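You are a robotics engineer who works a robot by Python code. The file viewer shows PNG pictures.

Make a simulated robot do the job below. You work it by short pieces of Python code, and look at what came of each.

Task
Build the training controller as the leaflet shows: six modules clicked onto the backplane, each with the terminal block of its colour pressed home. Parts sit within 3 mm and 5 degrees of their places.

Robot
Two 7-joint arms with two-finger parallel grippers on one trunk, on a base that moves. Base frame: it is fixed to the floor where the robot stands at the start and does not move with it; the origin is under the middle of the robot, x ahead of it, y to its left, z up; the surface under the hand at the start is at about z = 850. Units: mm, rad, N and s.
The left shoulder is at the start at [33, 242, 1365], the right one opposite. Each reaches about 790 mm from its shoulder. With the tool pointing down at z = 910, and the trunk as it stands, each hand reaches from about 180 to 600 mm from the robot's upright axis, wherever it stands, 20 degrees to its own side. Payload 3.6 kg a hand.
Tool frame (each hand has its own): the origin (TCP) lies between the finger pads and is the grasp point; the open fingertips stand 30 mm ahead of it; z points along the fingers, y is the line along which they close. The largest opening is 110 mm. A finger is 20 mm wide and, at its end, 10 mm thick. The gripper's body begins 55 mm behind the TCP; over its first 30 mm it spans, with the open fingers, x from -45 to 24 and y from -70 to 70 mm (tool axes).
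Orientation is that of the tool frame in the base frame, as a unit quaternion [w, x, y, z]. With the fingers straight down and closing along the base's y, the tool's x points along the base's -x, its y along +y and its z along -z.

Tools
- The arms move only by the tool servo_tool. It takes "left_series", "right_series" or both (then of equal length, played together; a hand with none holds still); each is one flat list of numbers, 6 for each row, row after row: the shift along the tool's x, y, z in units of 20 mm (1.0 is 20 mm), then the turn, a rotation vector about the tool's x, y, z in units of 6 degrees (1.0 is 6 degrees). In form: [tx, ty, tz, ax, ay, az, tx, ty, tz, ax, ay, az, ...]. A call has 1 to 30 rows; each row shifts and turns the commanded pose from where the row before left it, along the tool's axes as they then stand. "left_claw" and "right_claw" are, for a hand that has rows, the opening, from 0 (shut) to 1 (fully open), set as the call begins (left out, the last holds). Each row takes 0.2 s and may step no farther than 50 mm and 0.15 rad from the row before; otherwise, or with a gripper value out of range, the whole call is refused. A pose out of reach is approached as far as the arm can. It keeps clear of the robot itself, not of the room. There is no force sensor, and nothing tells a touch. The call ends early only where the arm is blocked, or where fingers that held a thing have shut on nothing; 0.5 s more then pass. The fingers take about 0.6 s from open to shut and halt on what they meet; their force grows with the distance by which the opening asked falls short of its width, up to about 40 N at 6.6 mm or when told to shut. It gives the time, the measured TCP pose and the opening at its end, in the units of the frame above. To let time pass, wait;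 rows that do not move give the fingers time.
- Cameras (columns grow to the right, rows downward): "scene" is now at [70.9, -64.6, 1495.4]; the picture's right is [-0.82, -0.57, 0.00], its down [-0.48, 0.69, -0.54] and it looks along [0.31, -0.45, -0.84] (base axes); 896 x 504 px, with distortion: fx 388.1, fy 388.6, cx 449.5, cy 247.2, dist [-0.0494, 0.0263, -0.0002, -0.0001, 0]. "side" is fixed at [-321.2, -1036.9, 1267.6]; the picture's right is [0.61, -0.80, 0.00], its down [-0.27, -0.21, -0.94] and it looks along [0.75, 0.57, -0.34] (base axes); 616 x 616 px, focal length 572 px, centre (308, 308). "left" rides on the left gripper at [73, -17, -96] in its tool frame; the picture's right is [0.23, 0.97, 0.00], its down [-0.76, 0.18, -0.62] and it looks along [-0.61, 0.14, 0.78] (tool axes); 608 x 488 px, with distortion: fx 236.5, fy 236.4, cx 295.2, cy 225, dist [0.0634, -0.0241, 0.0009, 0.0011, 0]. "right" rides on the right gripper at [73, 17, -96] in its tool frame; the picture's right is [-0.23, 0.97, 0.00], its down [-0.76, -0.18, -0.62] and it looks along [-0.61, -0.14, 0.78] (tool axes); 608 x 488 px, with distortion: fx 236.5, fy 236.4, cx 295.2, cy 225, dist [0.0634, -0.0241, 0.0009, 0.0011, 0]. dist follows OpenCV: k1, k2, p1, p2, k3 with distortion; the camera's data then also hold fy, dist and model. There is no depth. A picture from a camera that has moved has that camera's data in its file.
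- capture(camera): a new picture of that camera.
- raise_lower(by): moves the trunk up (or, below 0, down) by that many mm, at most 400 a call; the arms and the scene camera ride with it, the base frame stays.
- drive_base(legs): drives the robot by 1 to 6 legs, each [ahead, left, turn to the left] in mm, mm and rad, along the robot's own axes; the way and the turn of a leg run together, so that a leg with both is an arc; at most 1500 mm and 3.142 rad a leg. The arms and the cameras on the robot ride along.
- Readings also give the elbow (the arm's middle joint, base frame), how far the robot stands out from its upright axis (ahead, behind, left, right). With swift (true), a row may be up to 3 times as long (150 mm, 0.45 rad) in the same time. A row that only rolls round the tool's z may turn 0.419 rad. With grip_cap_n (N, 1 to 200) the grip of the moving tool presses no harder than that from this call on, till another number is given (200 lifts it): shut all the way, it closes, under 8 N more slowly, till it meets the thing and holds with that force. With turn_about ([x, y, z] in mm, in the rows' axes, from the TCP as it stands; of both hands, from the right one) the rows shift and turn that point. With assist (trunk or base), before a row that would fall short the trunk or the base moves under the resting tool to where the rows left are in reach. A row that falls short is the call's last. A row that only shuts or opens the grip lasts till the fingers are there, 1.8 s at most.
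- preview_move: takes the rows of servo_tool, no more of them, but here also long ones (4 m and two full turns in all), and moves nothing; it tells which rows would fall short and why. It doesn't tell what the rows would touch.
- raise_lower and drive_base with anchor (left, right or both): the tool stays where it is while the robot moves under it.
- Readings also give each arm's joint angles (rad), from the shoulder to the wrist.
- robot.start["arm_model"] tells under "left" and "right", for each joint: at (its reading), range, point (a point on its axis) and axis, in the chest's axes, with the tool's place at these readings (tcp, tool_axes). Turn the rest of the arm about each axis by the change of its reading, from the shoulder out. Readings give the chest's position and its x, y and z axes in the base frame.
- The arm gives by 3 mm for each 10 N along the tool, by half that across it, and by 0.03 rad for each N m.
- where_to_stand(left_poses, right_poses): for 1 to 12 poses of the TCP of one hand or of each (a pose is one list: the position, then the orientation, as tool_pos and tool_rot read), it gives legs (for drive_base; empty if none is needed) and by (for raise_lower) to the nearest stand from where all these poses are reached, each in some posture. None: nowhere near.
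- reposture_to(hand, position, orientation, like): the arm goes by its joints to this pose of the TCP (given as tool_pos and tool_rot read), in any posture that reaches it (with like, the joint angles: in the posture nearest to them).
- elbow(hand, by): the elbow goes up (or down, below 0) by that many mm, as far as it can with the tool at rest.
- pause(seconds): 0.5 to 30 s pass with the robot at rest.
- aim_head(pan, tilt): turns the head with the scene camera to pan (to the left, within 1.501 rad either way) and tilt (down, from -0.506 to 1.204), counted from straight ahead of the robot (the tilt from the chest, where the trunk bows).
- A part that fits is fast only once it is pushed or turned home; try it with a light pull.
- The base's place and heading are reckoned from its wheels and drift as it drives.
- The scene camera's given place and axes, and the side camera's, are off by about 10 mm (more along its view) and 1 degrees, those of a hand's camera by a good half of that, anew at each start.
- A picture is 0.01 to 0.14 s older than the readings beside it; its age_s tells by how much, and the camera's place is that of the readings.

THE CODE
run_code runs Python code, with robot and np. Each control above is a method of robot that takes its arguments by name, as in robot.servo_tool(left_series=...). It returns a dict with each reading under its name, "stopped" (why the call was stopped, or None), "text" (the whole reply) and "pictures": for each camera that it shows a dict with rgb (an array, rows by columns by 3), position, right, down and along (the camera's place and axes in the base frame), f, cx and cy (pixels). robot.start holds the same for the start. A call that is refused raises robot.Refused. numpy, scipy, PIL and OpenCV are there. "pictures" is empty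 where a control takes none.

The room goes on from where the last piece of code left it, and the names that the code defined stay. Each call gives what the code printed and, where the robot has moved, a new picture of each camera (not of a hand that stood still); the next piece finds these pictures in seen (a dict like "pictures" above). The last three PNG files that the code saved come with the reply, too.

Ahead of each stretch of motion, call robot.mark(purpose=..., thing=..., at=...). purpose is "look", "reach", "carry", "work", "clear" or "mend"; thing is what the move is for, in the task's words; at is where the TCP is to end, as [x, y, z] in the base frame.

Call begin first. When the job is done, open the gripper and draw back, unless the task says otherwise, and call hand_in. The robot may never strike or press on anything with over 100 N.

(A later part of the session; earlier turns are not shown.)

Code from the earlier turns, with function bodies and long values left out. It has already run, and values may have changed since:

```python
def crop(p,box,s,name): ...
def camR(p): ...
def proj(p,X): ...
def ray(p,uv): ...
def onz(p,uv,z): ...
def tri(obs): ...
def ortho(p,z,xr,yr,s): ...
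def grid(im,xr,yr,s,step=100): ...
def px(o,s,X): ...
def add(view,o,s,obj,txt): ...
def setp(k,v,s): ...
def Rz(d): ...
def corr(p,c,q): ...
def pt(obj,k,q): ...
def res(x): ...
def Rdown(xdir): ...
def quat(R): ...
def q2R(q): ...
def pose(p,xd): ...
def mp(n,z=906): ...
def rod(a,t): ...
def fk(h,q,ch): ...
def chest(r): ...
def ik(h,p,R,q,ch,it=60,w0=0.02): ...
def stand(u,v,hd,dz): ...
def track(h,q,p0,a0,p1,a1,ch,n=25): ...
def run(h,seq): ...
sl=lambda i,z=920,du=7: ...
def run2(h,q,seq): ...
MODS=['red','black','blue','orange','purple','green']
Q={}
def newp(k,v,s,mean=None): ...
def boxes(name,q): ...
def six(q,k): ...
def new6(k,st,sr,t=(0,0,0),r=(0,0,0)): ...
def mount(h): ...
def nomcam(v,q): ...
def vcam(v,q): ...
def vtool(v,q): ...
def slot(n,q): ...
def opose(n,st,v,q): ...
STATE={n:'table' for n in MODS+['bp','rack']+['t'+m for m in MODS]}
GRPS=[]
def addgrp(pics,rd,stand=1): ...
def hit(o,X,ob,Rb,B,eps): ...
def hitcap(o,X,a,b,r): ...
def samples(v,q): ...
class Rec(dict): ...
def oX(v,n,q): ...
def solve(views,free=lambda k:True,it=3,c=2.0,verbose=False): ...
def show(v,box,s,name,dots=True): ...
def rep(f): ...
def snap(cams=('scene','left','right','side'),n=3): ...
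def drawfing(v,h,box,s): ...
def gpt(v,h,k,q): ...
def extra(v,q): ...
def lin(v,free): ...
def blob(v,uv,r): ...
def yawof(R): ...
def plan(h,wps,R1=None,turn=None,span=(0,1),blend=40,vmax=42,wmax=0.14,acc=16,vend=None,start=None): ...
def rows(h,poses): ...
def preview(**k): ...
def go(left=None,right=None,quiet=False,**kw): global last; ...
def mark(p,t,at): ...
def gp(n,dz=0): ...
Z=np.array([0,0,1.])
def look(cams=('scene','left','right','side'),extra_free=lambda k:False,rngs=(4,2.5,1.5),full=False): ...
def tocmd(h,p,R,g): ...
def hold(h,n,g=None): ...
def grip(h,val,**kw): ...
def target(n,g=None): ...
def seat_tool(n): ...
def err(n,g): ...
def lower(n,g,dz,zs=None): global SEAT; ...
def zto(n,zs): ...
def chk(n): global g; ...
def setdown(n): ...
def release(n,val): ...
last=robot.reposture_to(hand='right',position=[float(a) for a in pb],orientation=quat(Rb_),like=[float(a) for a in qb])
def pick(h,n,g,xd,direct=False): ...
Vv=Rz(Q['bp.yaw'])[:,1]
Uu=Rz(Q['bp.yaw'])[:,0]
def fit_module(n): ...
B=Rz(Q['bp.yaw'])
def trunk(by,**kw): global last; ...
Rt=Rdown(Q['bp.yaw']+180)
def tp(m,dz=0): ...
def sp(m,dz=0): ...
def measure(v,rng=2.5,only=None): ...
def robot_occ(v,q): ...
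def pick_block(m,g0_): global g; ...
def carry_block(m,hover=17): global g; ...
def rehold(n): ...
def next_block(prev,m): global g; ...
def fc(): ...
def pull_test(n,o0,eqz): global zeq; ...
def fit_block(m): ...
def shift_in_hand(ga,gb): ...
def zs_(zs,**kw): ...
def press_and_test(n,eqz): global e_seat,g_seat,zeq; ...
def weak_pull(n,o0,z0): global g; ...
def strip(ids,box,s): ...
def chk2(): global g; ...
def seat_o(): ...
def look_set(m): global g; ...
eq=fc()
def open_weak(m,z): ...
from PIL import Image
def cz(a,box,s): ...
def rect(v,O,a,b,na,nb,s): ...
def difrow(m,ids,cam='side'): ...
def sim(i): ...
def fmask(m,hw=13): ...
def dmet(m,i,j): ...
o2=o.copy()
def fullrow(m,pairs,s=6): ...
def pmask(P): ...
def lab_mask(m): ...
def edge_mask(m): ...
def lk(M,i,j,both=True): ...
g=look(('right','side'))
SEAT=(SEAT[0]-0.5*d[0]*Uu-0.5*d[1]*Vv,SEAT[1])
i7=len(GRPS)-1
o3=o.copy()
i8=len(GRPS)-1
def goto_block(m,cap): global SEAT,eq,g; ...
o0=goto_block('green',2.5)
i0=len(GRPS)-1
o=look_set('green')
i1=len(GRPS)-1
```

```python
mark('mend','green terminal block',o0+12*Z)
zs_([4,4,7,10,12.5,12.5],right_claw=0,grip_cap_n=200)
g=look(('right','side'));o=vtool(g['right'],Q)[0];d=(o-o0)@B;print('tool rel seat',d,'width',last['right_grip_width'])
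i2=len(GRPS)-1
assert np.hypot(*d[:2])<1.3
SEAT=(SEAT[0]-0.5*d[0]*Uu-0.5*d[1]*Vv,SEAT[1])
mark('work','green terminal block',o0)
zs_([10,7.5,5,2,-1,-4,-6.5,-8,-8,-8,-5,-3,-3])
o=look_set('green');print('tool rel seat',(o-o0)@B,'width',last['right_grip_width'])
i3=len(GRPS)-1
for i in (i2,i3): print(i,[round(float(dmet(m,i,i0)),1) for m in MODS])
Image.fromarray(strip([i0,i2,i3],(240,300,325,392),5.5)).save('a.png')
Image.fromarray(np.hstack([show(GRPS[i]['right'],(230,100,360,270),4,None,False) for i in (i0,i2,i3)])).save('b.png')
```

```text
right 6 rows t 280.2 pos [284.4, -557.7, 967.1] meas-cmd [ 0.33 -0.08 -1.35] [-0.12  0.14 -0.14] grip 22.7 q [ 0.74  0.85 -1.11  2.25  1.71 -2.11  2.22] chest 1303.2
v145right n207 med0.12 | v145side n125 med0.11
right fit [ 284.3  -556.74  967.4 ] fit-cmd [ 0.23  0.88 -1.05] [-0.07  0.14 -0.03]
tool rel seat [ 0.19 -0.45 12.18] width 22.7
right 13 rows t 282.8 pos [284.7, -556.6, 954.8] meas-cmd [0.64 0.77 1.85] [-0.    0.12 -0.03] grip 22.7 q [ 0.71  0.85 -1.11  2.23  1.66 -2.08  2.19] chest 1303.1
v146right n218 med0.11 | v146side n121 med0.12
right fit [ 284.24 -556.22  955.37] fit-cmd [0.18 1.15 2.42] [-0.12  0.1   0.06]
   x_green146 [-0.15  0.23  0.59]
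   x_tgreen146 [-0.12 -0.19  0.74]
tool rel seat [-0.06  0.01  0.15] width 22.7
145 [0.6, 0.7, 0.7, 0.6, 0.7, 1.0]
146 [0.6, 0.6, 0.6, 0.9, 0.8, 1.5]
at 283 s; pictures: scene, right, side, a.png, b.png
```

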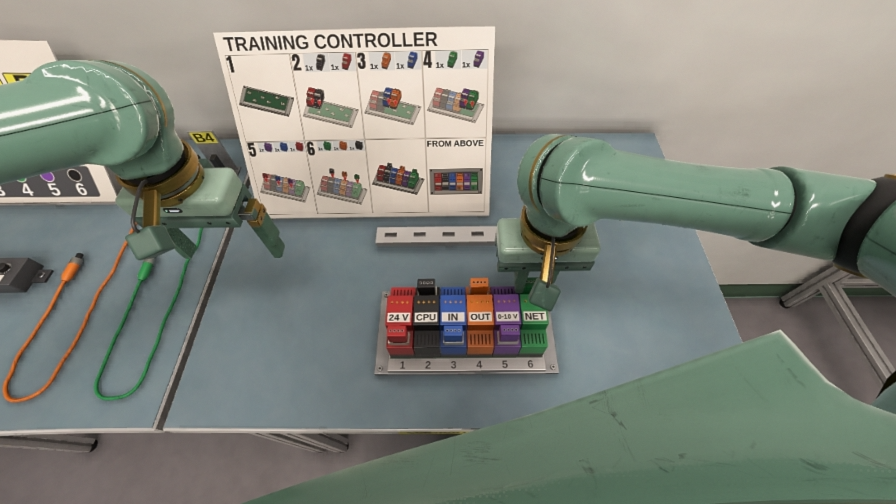

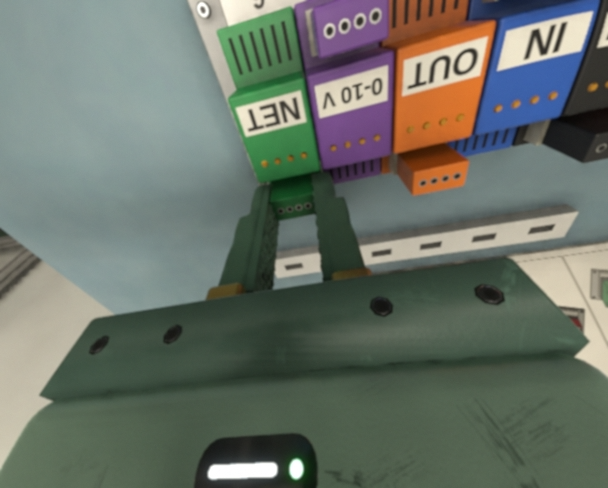

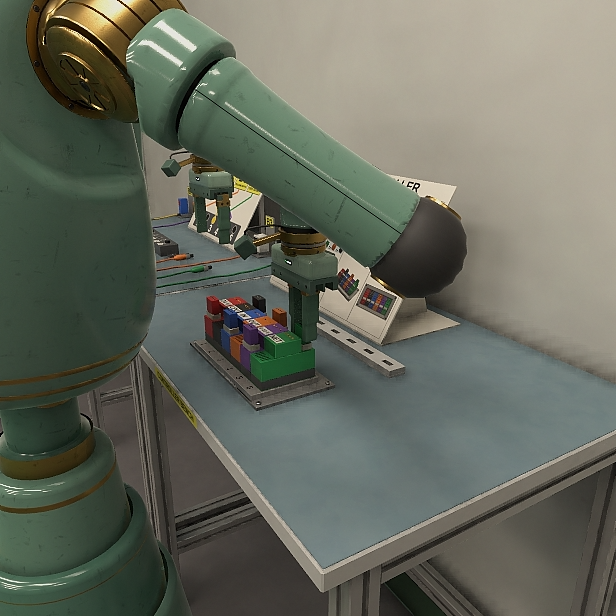

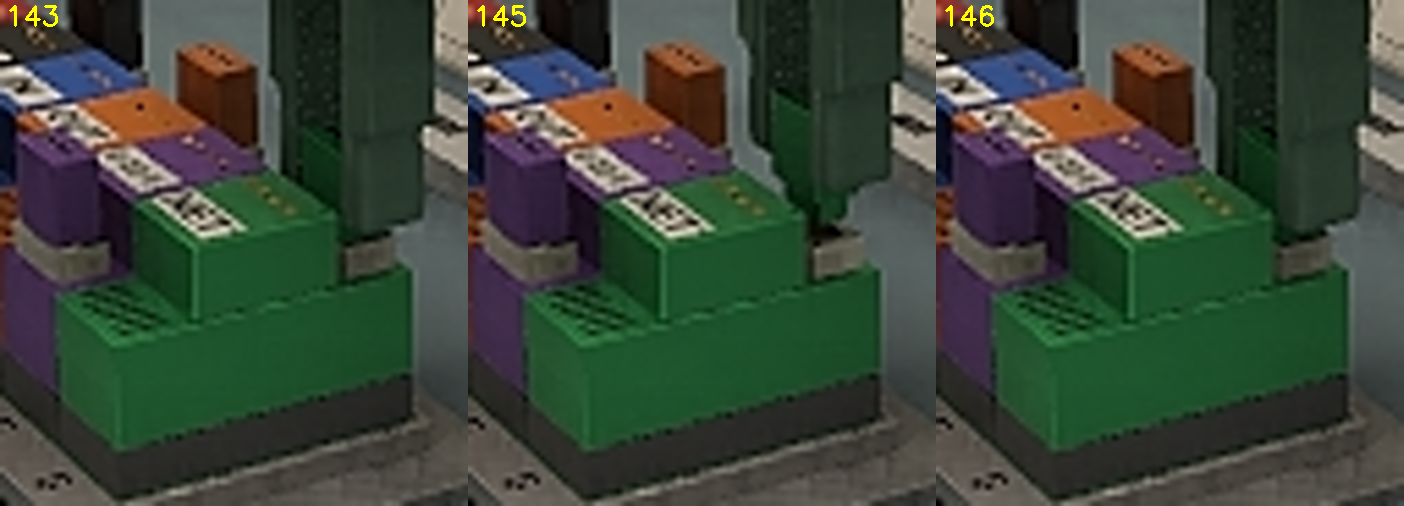

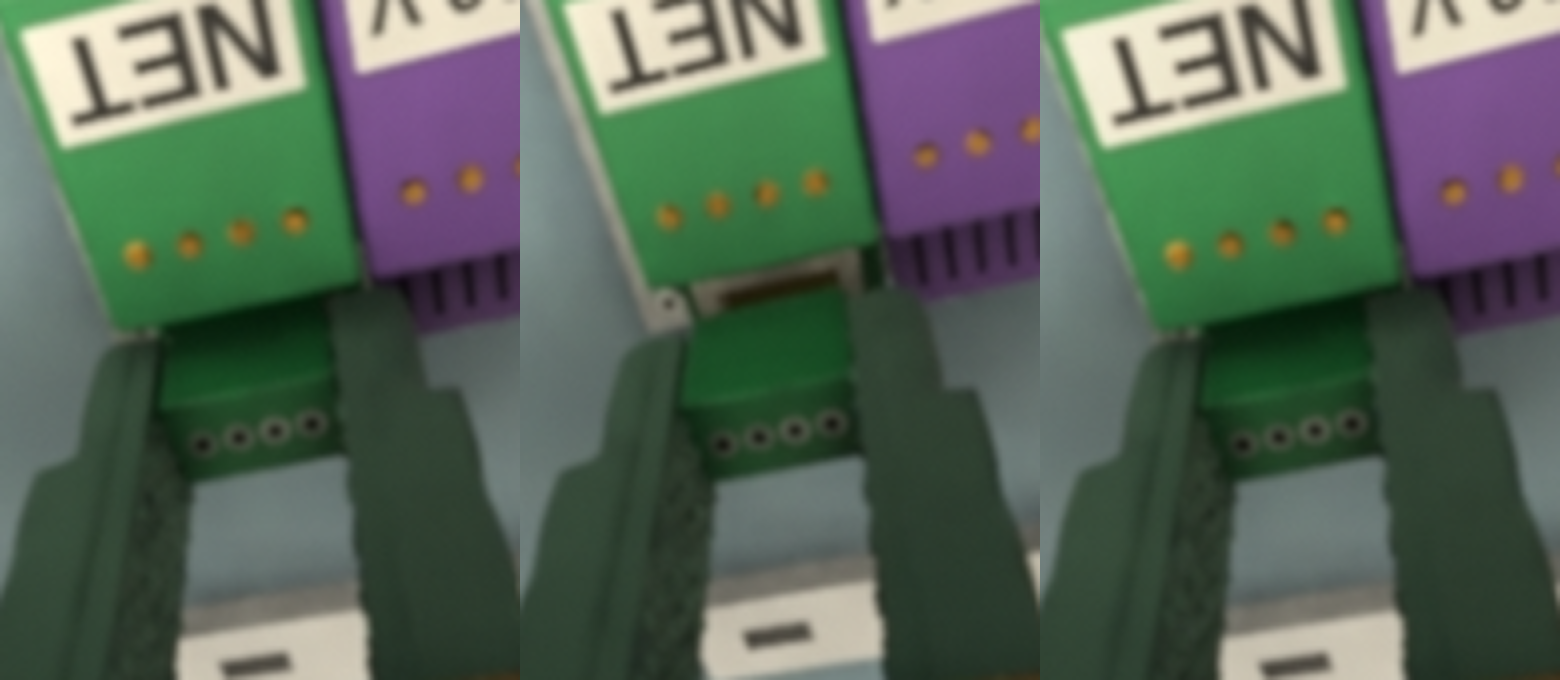

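```python
mark('work','green terminal block',o0+4*Z)
o3=o.copy()
zs_([-2]*4+[-1,0,1,2,3,4,4.5,4.5,4.5],grip_cap_n=1)
o=look_set('green');print('tool moved',(o-o3)@B,'width',last['right_grip_width'])
i4=len(GRPS)-1
print(i4,[round(float(dmet(m,i4,i2)),1) for m in MODS])
Image.fromarray(strip([i3,i4],(240,300,325,392),6)).save('a.png')
Image.fromarray(np.hstack([show(GRPS[i]['right'],(230,100,360,270),4,None,False) for i in (i3,i4)])).save('b.png')
```

```text
right 13 rows t 285.5 pos [285.5, -556.3, 958.4] meas-cmd [ 1.44  1.07 -2.05] [-0.12  0.14 -0.25] grip 23.9 q [ 0.71  0.84 -1.09  2.24  1.67 -2.1   2.21] chest 1303.6
v147right n210 med0.10 | v147side n124 med0.12
right fit [ 284.46 -556.32  958.84] fit-cmd [ 0.4   1.06 -1.62] [-0.14  0.08 -0.19]
   x_green147 [-0.16  0.12  0.73]
   x_tgreen147 [-0.33 -0.41  0.89]
tool moved [ 0.24 -0.01  3.46] width 23.9
147 [0.7, 0.7, 0.7, 0.8, 0.9, 1.0]
at 286 s; pictures: scene, right, side, a.png, b.png
```

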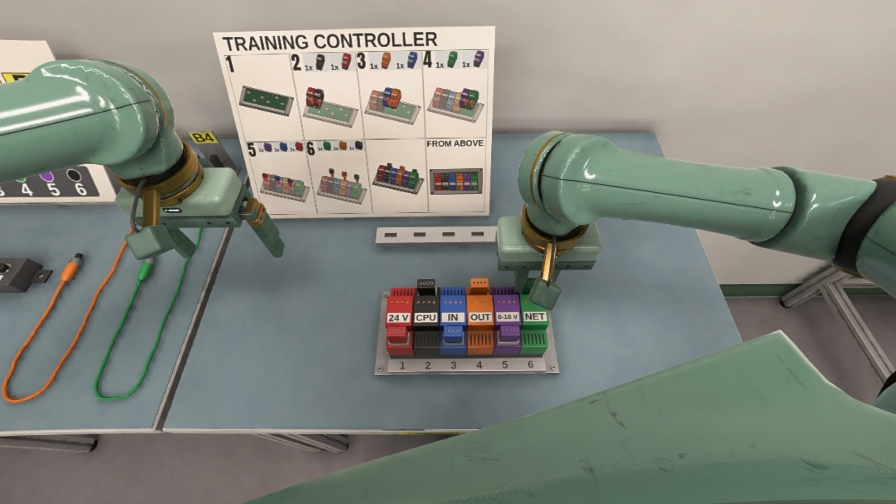

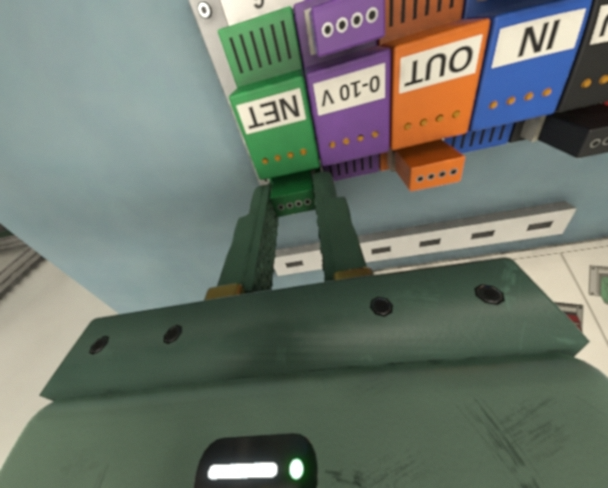

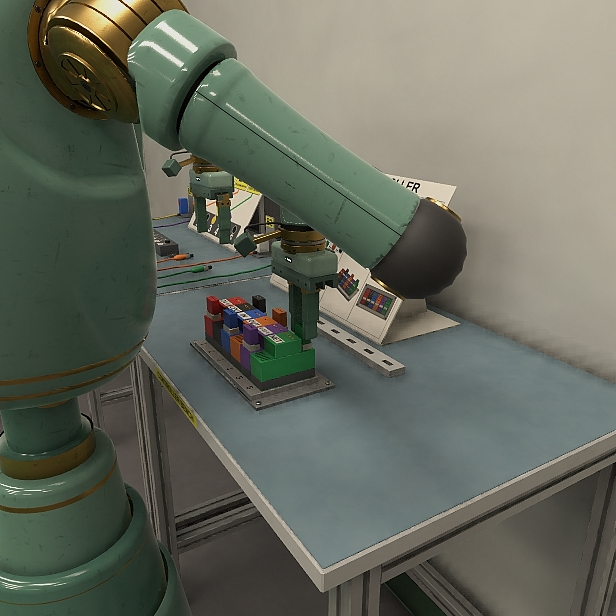

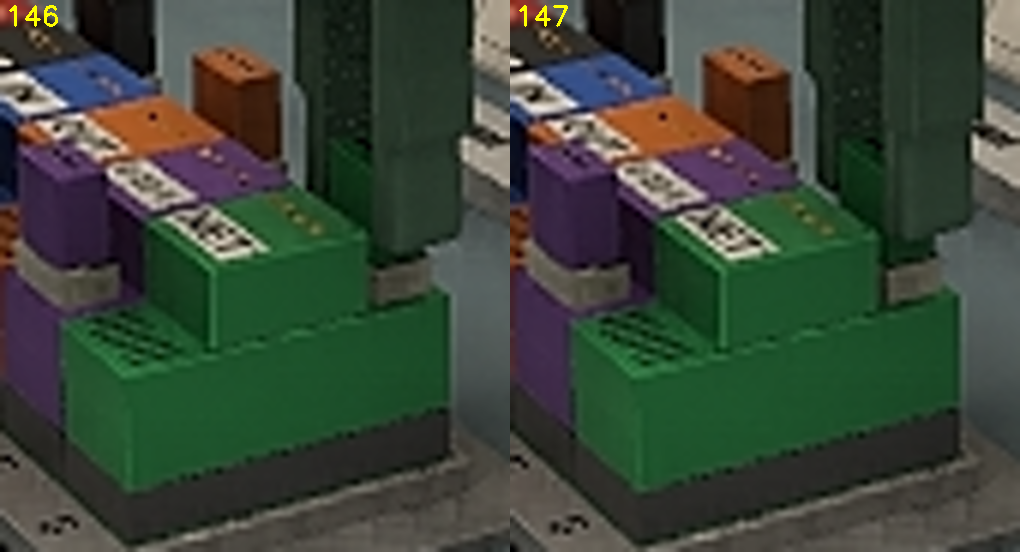

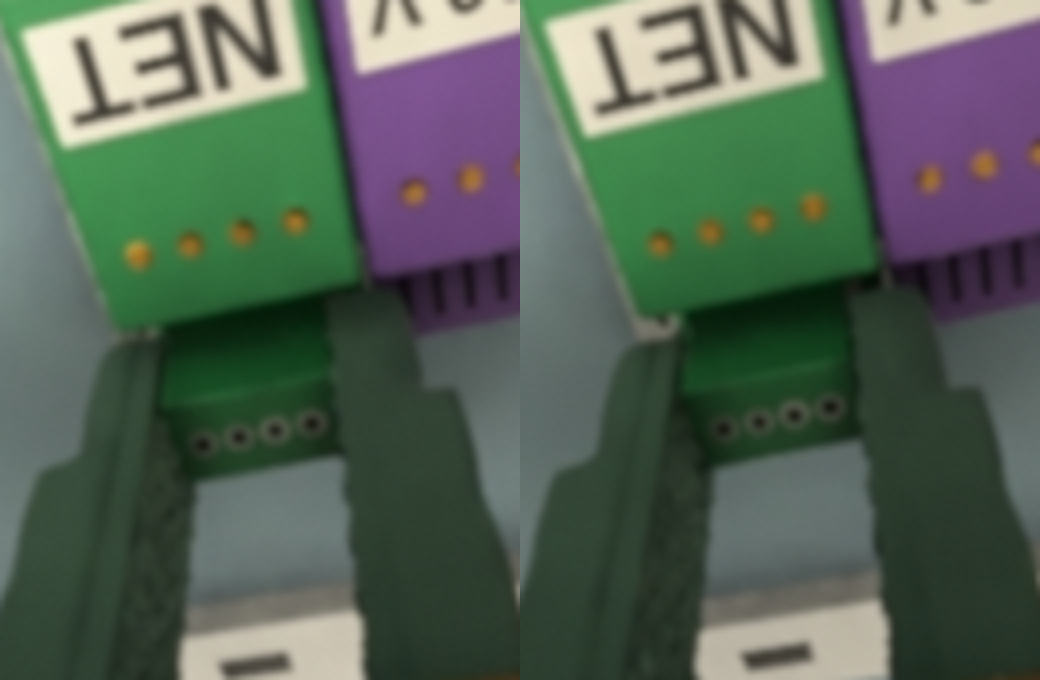

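```python
Image.fromarray(np.vstack([strip([107,108,109,110],(225,290,300,375),5),strip([113,114,115,116],(205,270,280,355),5)])).save('a.png')
Image.fromarray(np.hstack([show(GRPS[i]['right'],(220,100,370,240),2.6,None,False) for i in (108,109,114,115)])).save('b.png')
for i in (107,108,109,114,115,121,122,128,129,139,140,146,147):
    v=GRPS[i]['right'];print(i,[k for k in v if k not in('pic','obs','state','grp')][:8] if i==107 else '',{k:(round(float(x),1)) for k,x in v.get('rd',{}).items() if 'right_grip_width' in k} )
```

```text
107 ['id', 'cam', 'R0', 'rd', 'stand', 'spl'] {'right_grip_width': 22.9}
108  {'right_grip_width': 23.6}
109  {'right_grip_width': 23.6}
114  {'right_grip_width': 22.7}
115  {'right_grip_width': 23.8}
121  {'right_grip_width': 22.9}
122  {'right_grip_width': 24.0}
128  {'right_grip_width': 22.9}
129  {'right_grip_width': 23.7}
139  {'right_grip_width': 22.7}
140  {'right_grip_width': 23.9}
146  {'right_grip_width': 22.7}
147  {'right_grip_width': 23.9}
at 286 s; pictures: a.png, b.png
```

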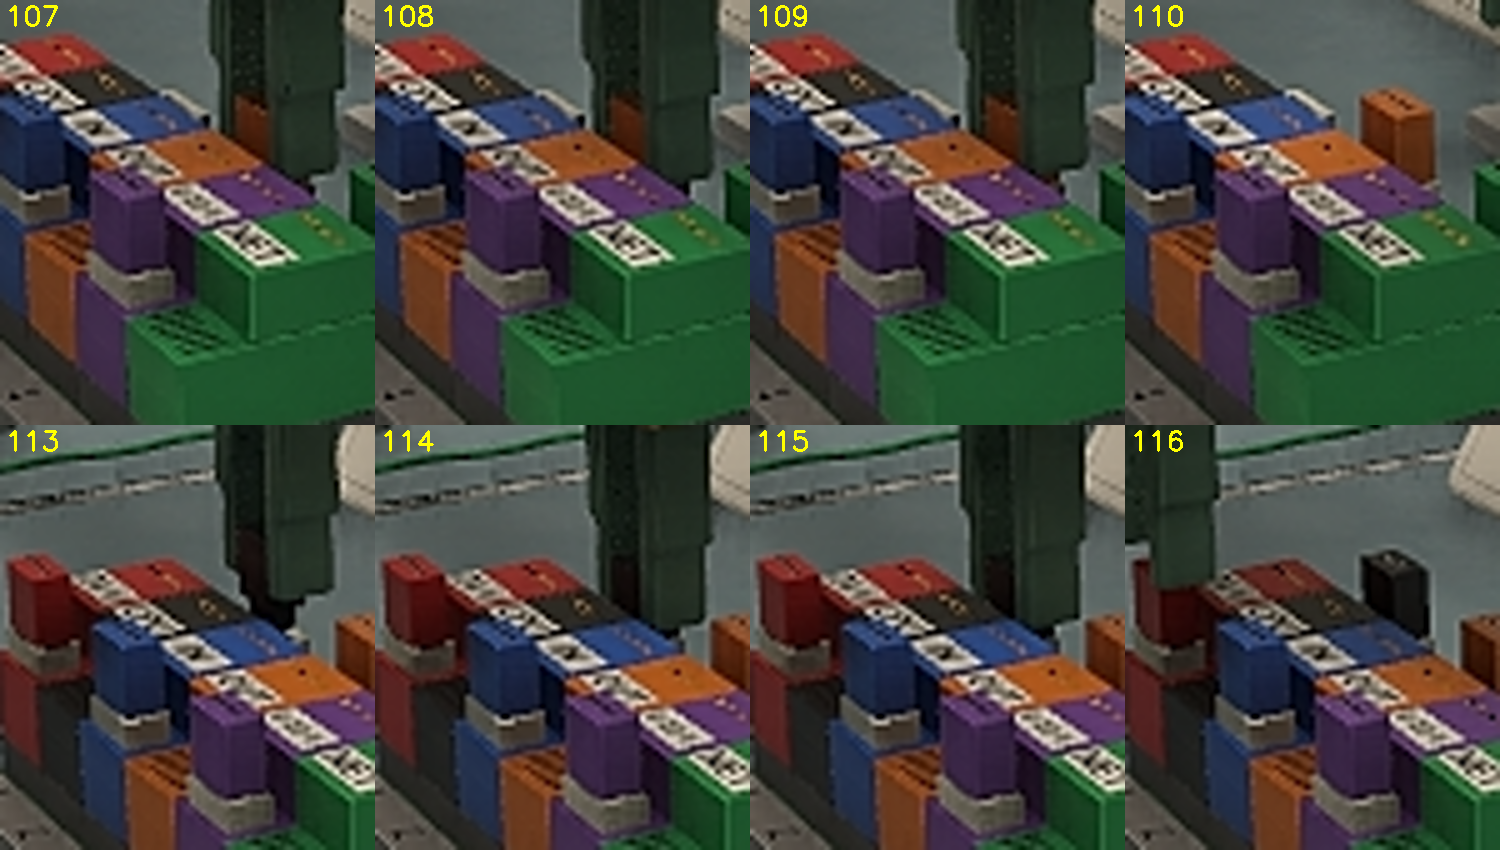

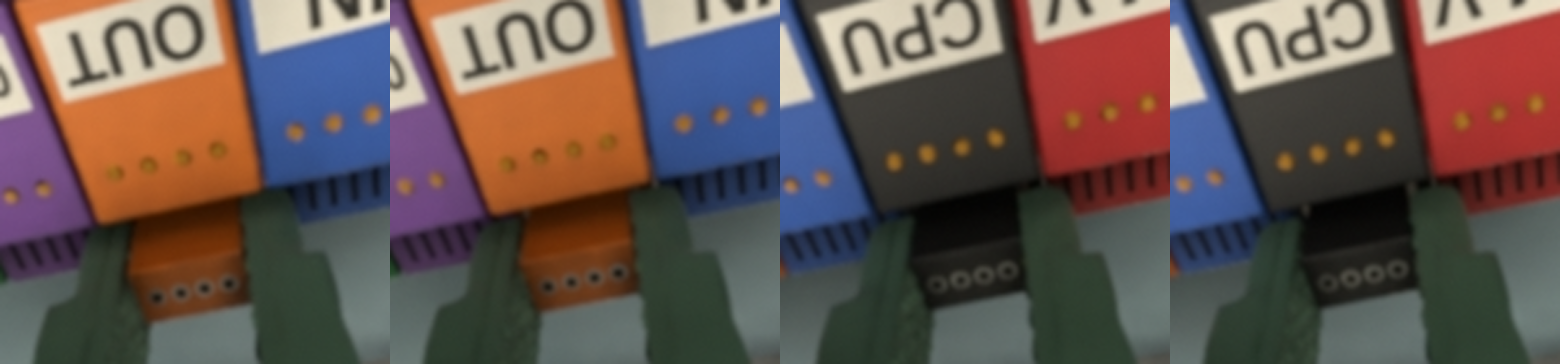

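```python
open_weak('green',3.5)
END=SEAT[0]+85*Z-110*Vv-10*Uu
mark('clear','green terminal block',END)
pl=plan('right',[SEAT[0]+55*Z,END],Rt,span=(0.2,0.8),blend=25,vmax=30,acc=14)
t=robot.preview_move(right_series=rows('right',pl))['text'];print(t[:200]);assert 'every row' in t
for p in pl: print(((p[0]-SEAT[0])@B).round(0),end=' ')
k=next(i for i,p in enumerate(pl) if p[0][2]-SEAT[0][2]>35)+1
go(right=pl[:k]);go(right=pl[k:]+pl[-1:],right_claw=1,grip_cap_n=200)
g=look(extra_free=lambda k:False)
print([round(float(dmet(m,len(GRPS)-1,145)),1) for m in MODS])
```

```text
right 2 rows t 286.0 pos [284.2, -555.5, 958.4] meas-cmd [ 0.14  1.87 -1.05] [-0.25  0.05 -0.38] grip 39.8 q [ 0.71  0.84 -1.09  2.24  1.67 -2.1   2.21] chest 1303.6
every row is in reach
[ 0.  0. 10.] [ 0.  0. 27.] [-1. -7. 52.] [ -3. -31.  63.] [ -5. -56.  70.] [ -7. -79.  77.] [ -9. -96.  81.] [ -10. -106.   84.] [ -10. -110.   85.] right 3 rows t 287.0 pos [280.2, -563.5, 1007.8] meas-cmd [-0.63  0.3   0.1 ] [-0.15 -0.08 -0.09] grip 39.8 q [ 0.85  0.9  -1.1   2.33  1.87 -2.17  2.32] chest 1303.6
right 7 rows t 288.6 pos [233.2, -654.6, 1040.5] meas-cmd [-1.23  1.45 -0.45] [-0.02 -0.11  0.13] grip 110.0 q [ 0.69  1.34 -0.88  2.49  1.89 -1.92  1.98] chest 1303.6
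v148scene n128 med0.14 | v148left n57 med0.08 | v148right n120 med0.06 | v148side n138 med0.11
left fit [ 448.22 -197.62 1022.55] fit-cmd [ 0.32 -0.36 -0.32] [ 0.01  0.12 -0.09]
right fit [ 233.8  -654.27 1040.54] fit-cmd [-0.64  1.78 -0.42] [-0.05 -0.01  0.08]
[0.6, 0.7, 0.7, 0.8, 0.8, 0.9]
at 289 s; pictures: scene, right, side
```

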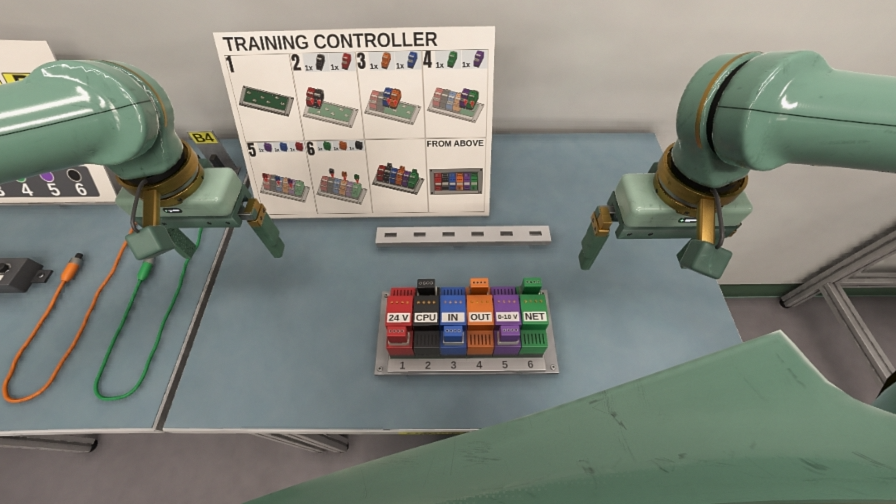

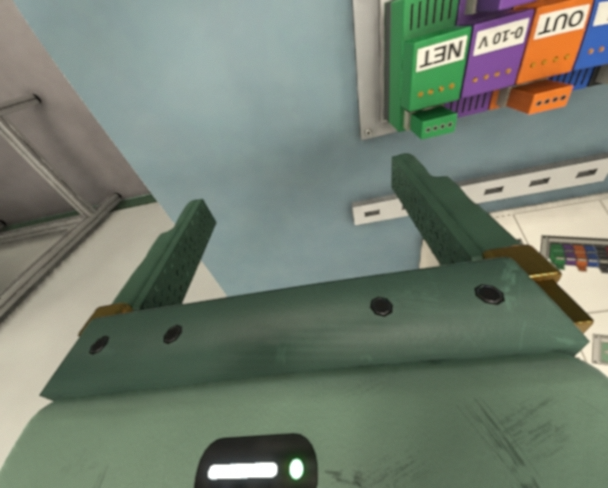

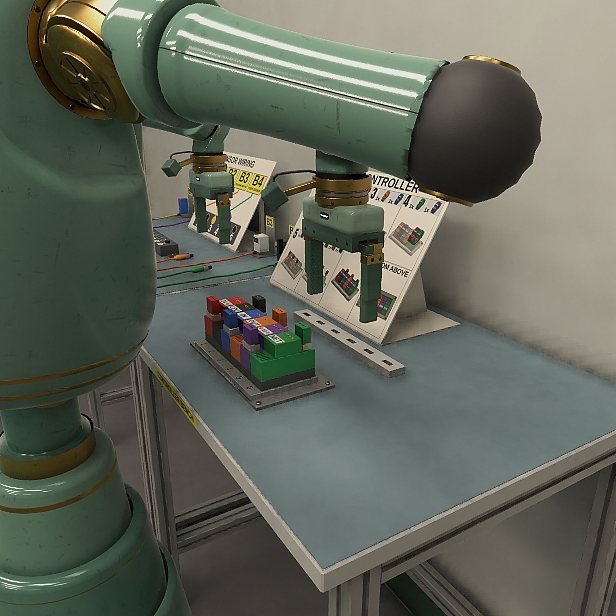

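```python
keep=dict(STATE);ks=[]
for n in MODS+['t'+m for m in MODS]:
    k2='f_'+n;ks.append(k2);new6(k2,(1.5,1.5,1.5),1.5,[0,0,0],[0,0,0]);STATE[n]=('set',k2)
g=look(extra_free=lambda k:k.startswith(tuple(x+'.' for x in ks)),rngs=(2.5,2,1.5));STATE.update(keep)
for k2 in ks: print(k2,[round(float(Q[f'{k2}.{a}{i}']),1) for a in 'tr' for i in range(3)])
print('grips',last['left_grip_width'],last['right_grip_width'])
Image.fromarray(np.hstack([show(g['scene'],(365,265,570,385),4,None,False),show(g['side'],(185,290,345,410),4,None,False)])).save('a.png')
show(g['scene'],(215,25,500,222),5,'b.png',False)
```

```text
v149scene n139 med0.13 | v149left n56 med0.07 | v149right n133 med0.09 | v149side n142 med0.11
left fit [ 448.31 -197.68 1022.49] fit-cmd [ 0.41 -0.41 -0.38] [ 0.02  0.14 -0.09]
right fit [ 233.76 -654.17 1041.07] fit-cmd [-0.67  1.88  0.12] [-0.05  0.04  0.08]
f_red [0.2, -0.1, 0.8, -0.1, 0.0, 0.1]
f_black [-1.6, -0.9, 0.5, 0.2, 1.5, 0.8]
f_blue [0.2, 1.0, 0.4, 1.6, 0.0, -0.0]
f_orange [-0.1, -1.7, 0.8, 0.4, 0.2, 0.4]
f_purple [0.1, 0.5, 0.6, 1.5, 0.1, 0.5]
f_green [0.1, 0.4, 0.7, 0.0, 0.1, 0.1]
f_tred [0.3, -0.4, -0.4, 0.6, 0.2, 0.5]
f_tblack [0.3, 0.7, 1.0, -1.0, -0.7, 0.0]
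f_tblue [0.1, -0.2, 0.2, 0.0, -0.0, 0.9]
f_torange [0.0, 1.9, 0.6, -0.7, -0.3, -0.2]
f_tpurple [-0.4, 0.6, 0.4, -0.8, 0.5, -0.1]
f_tgreen [0.1, 0.1, 0.4, -0.1, 0.1, 0.1]
grips 109.4 110.0
at 289 s; pictures: a.png, b.png
```

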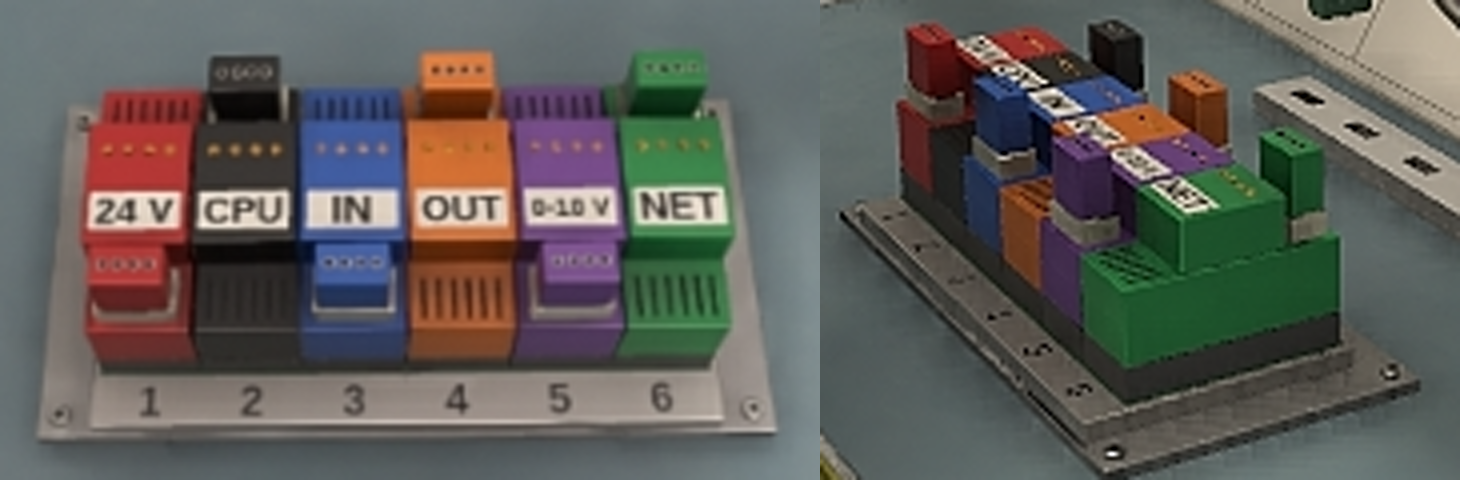

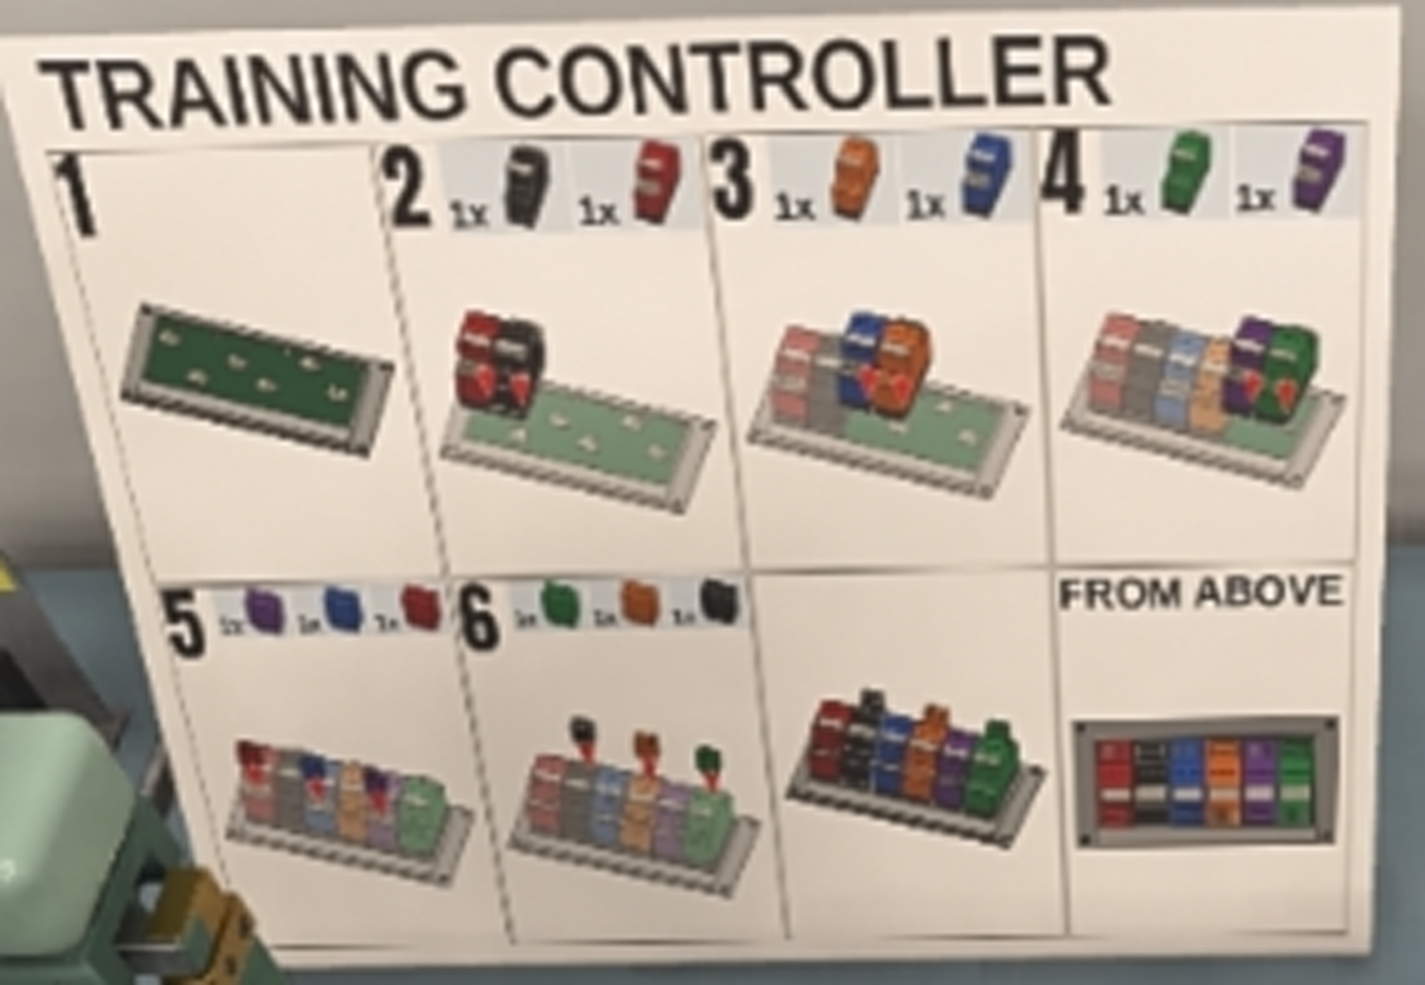

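Request:
hand_in()

```text
Handed in.
```

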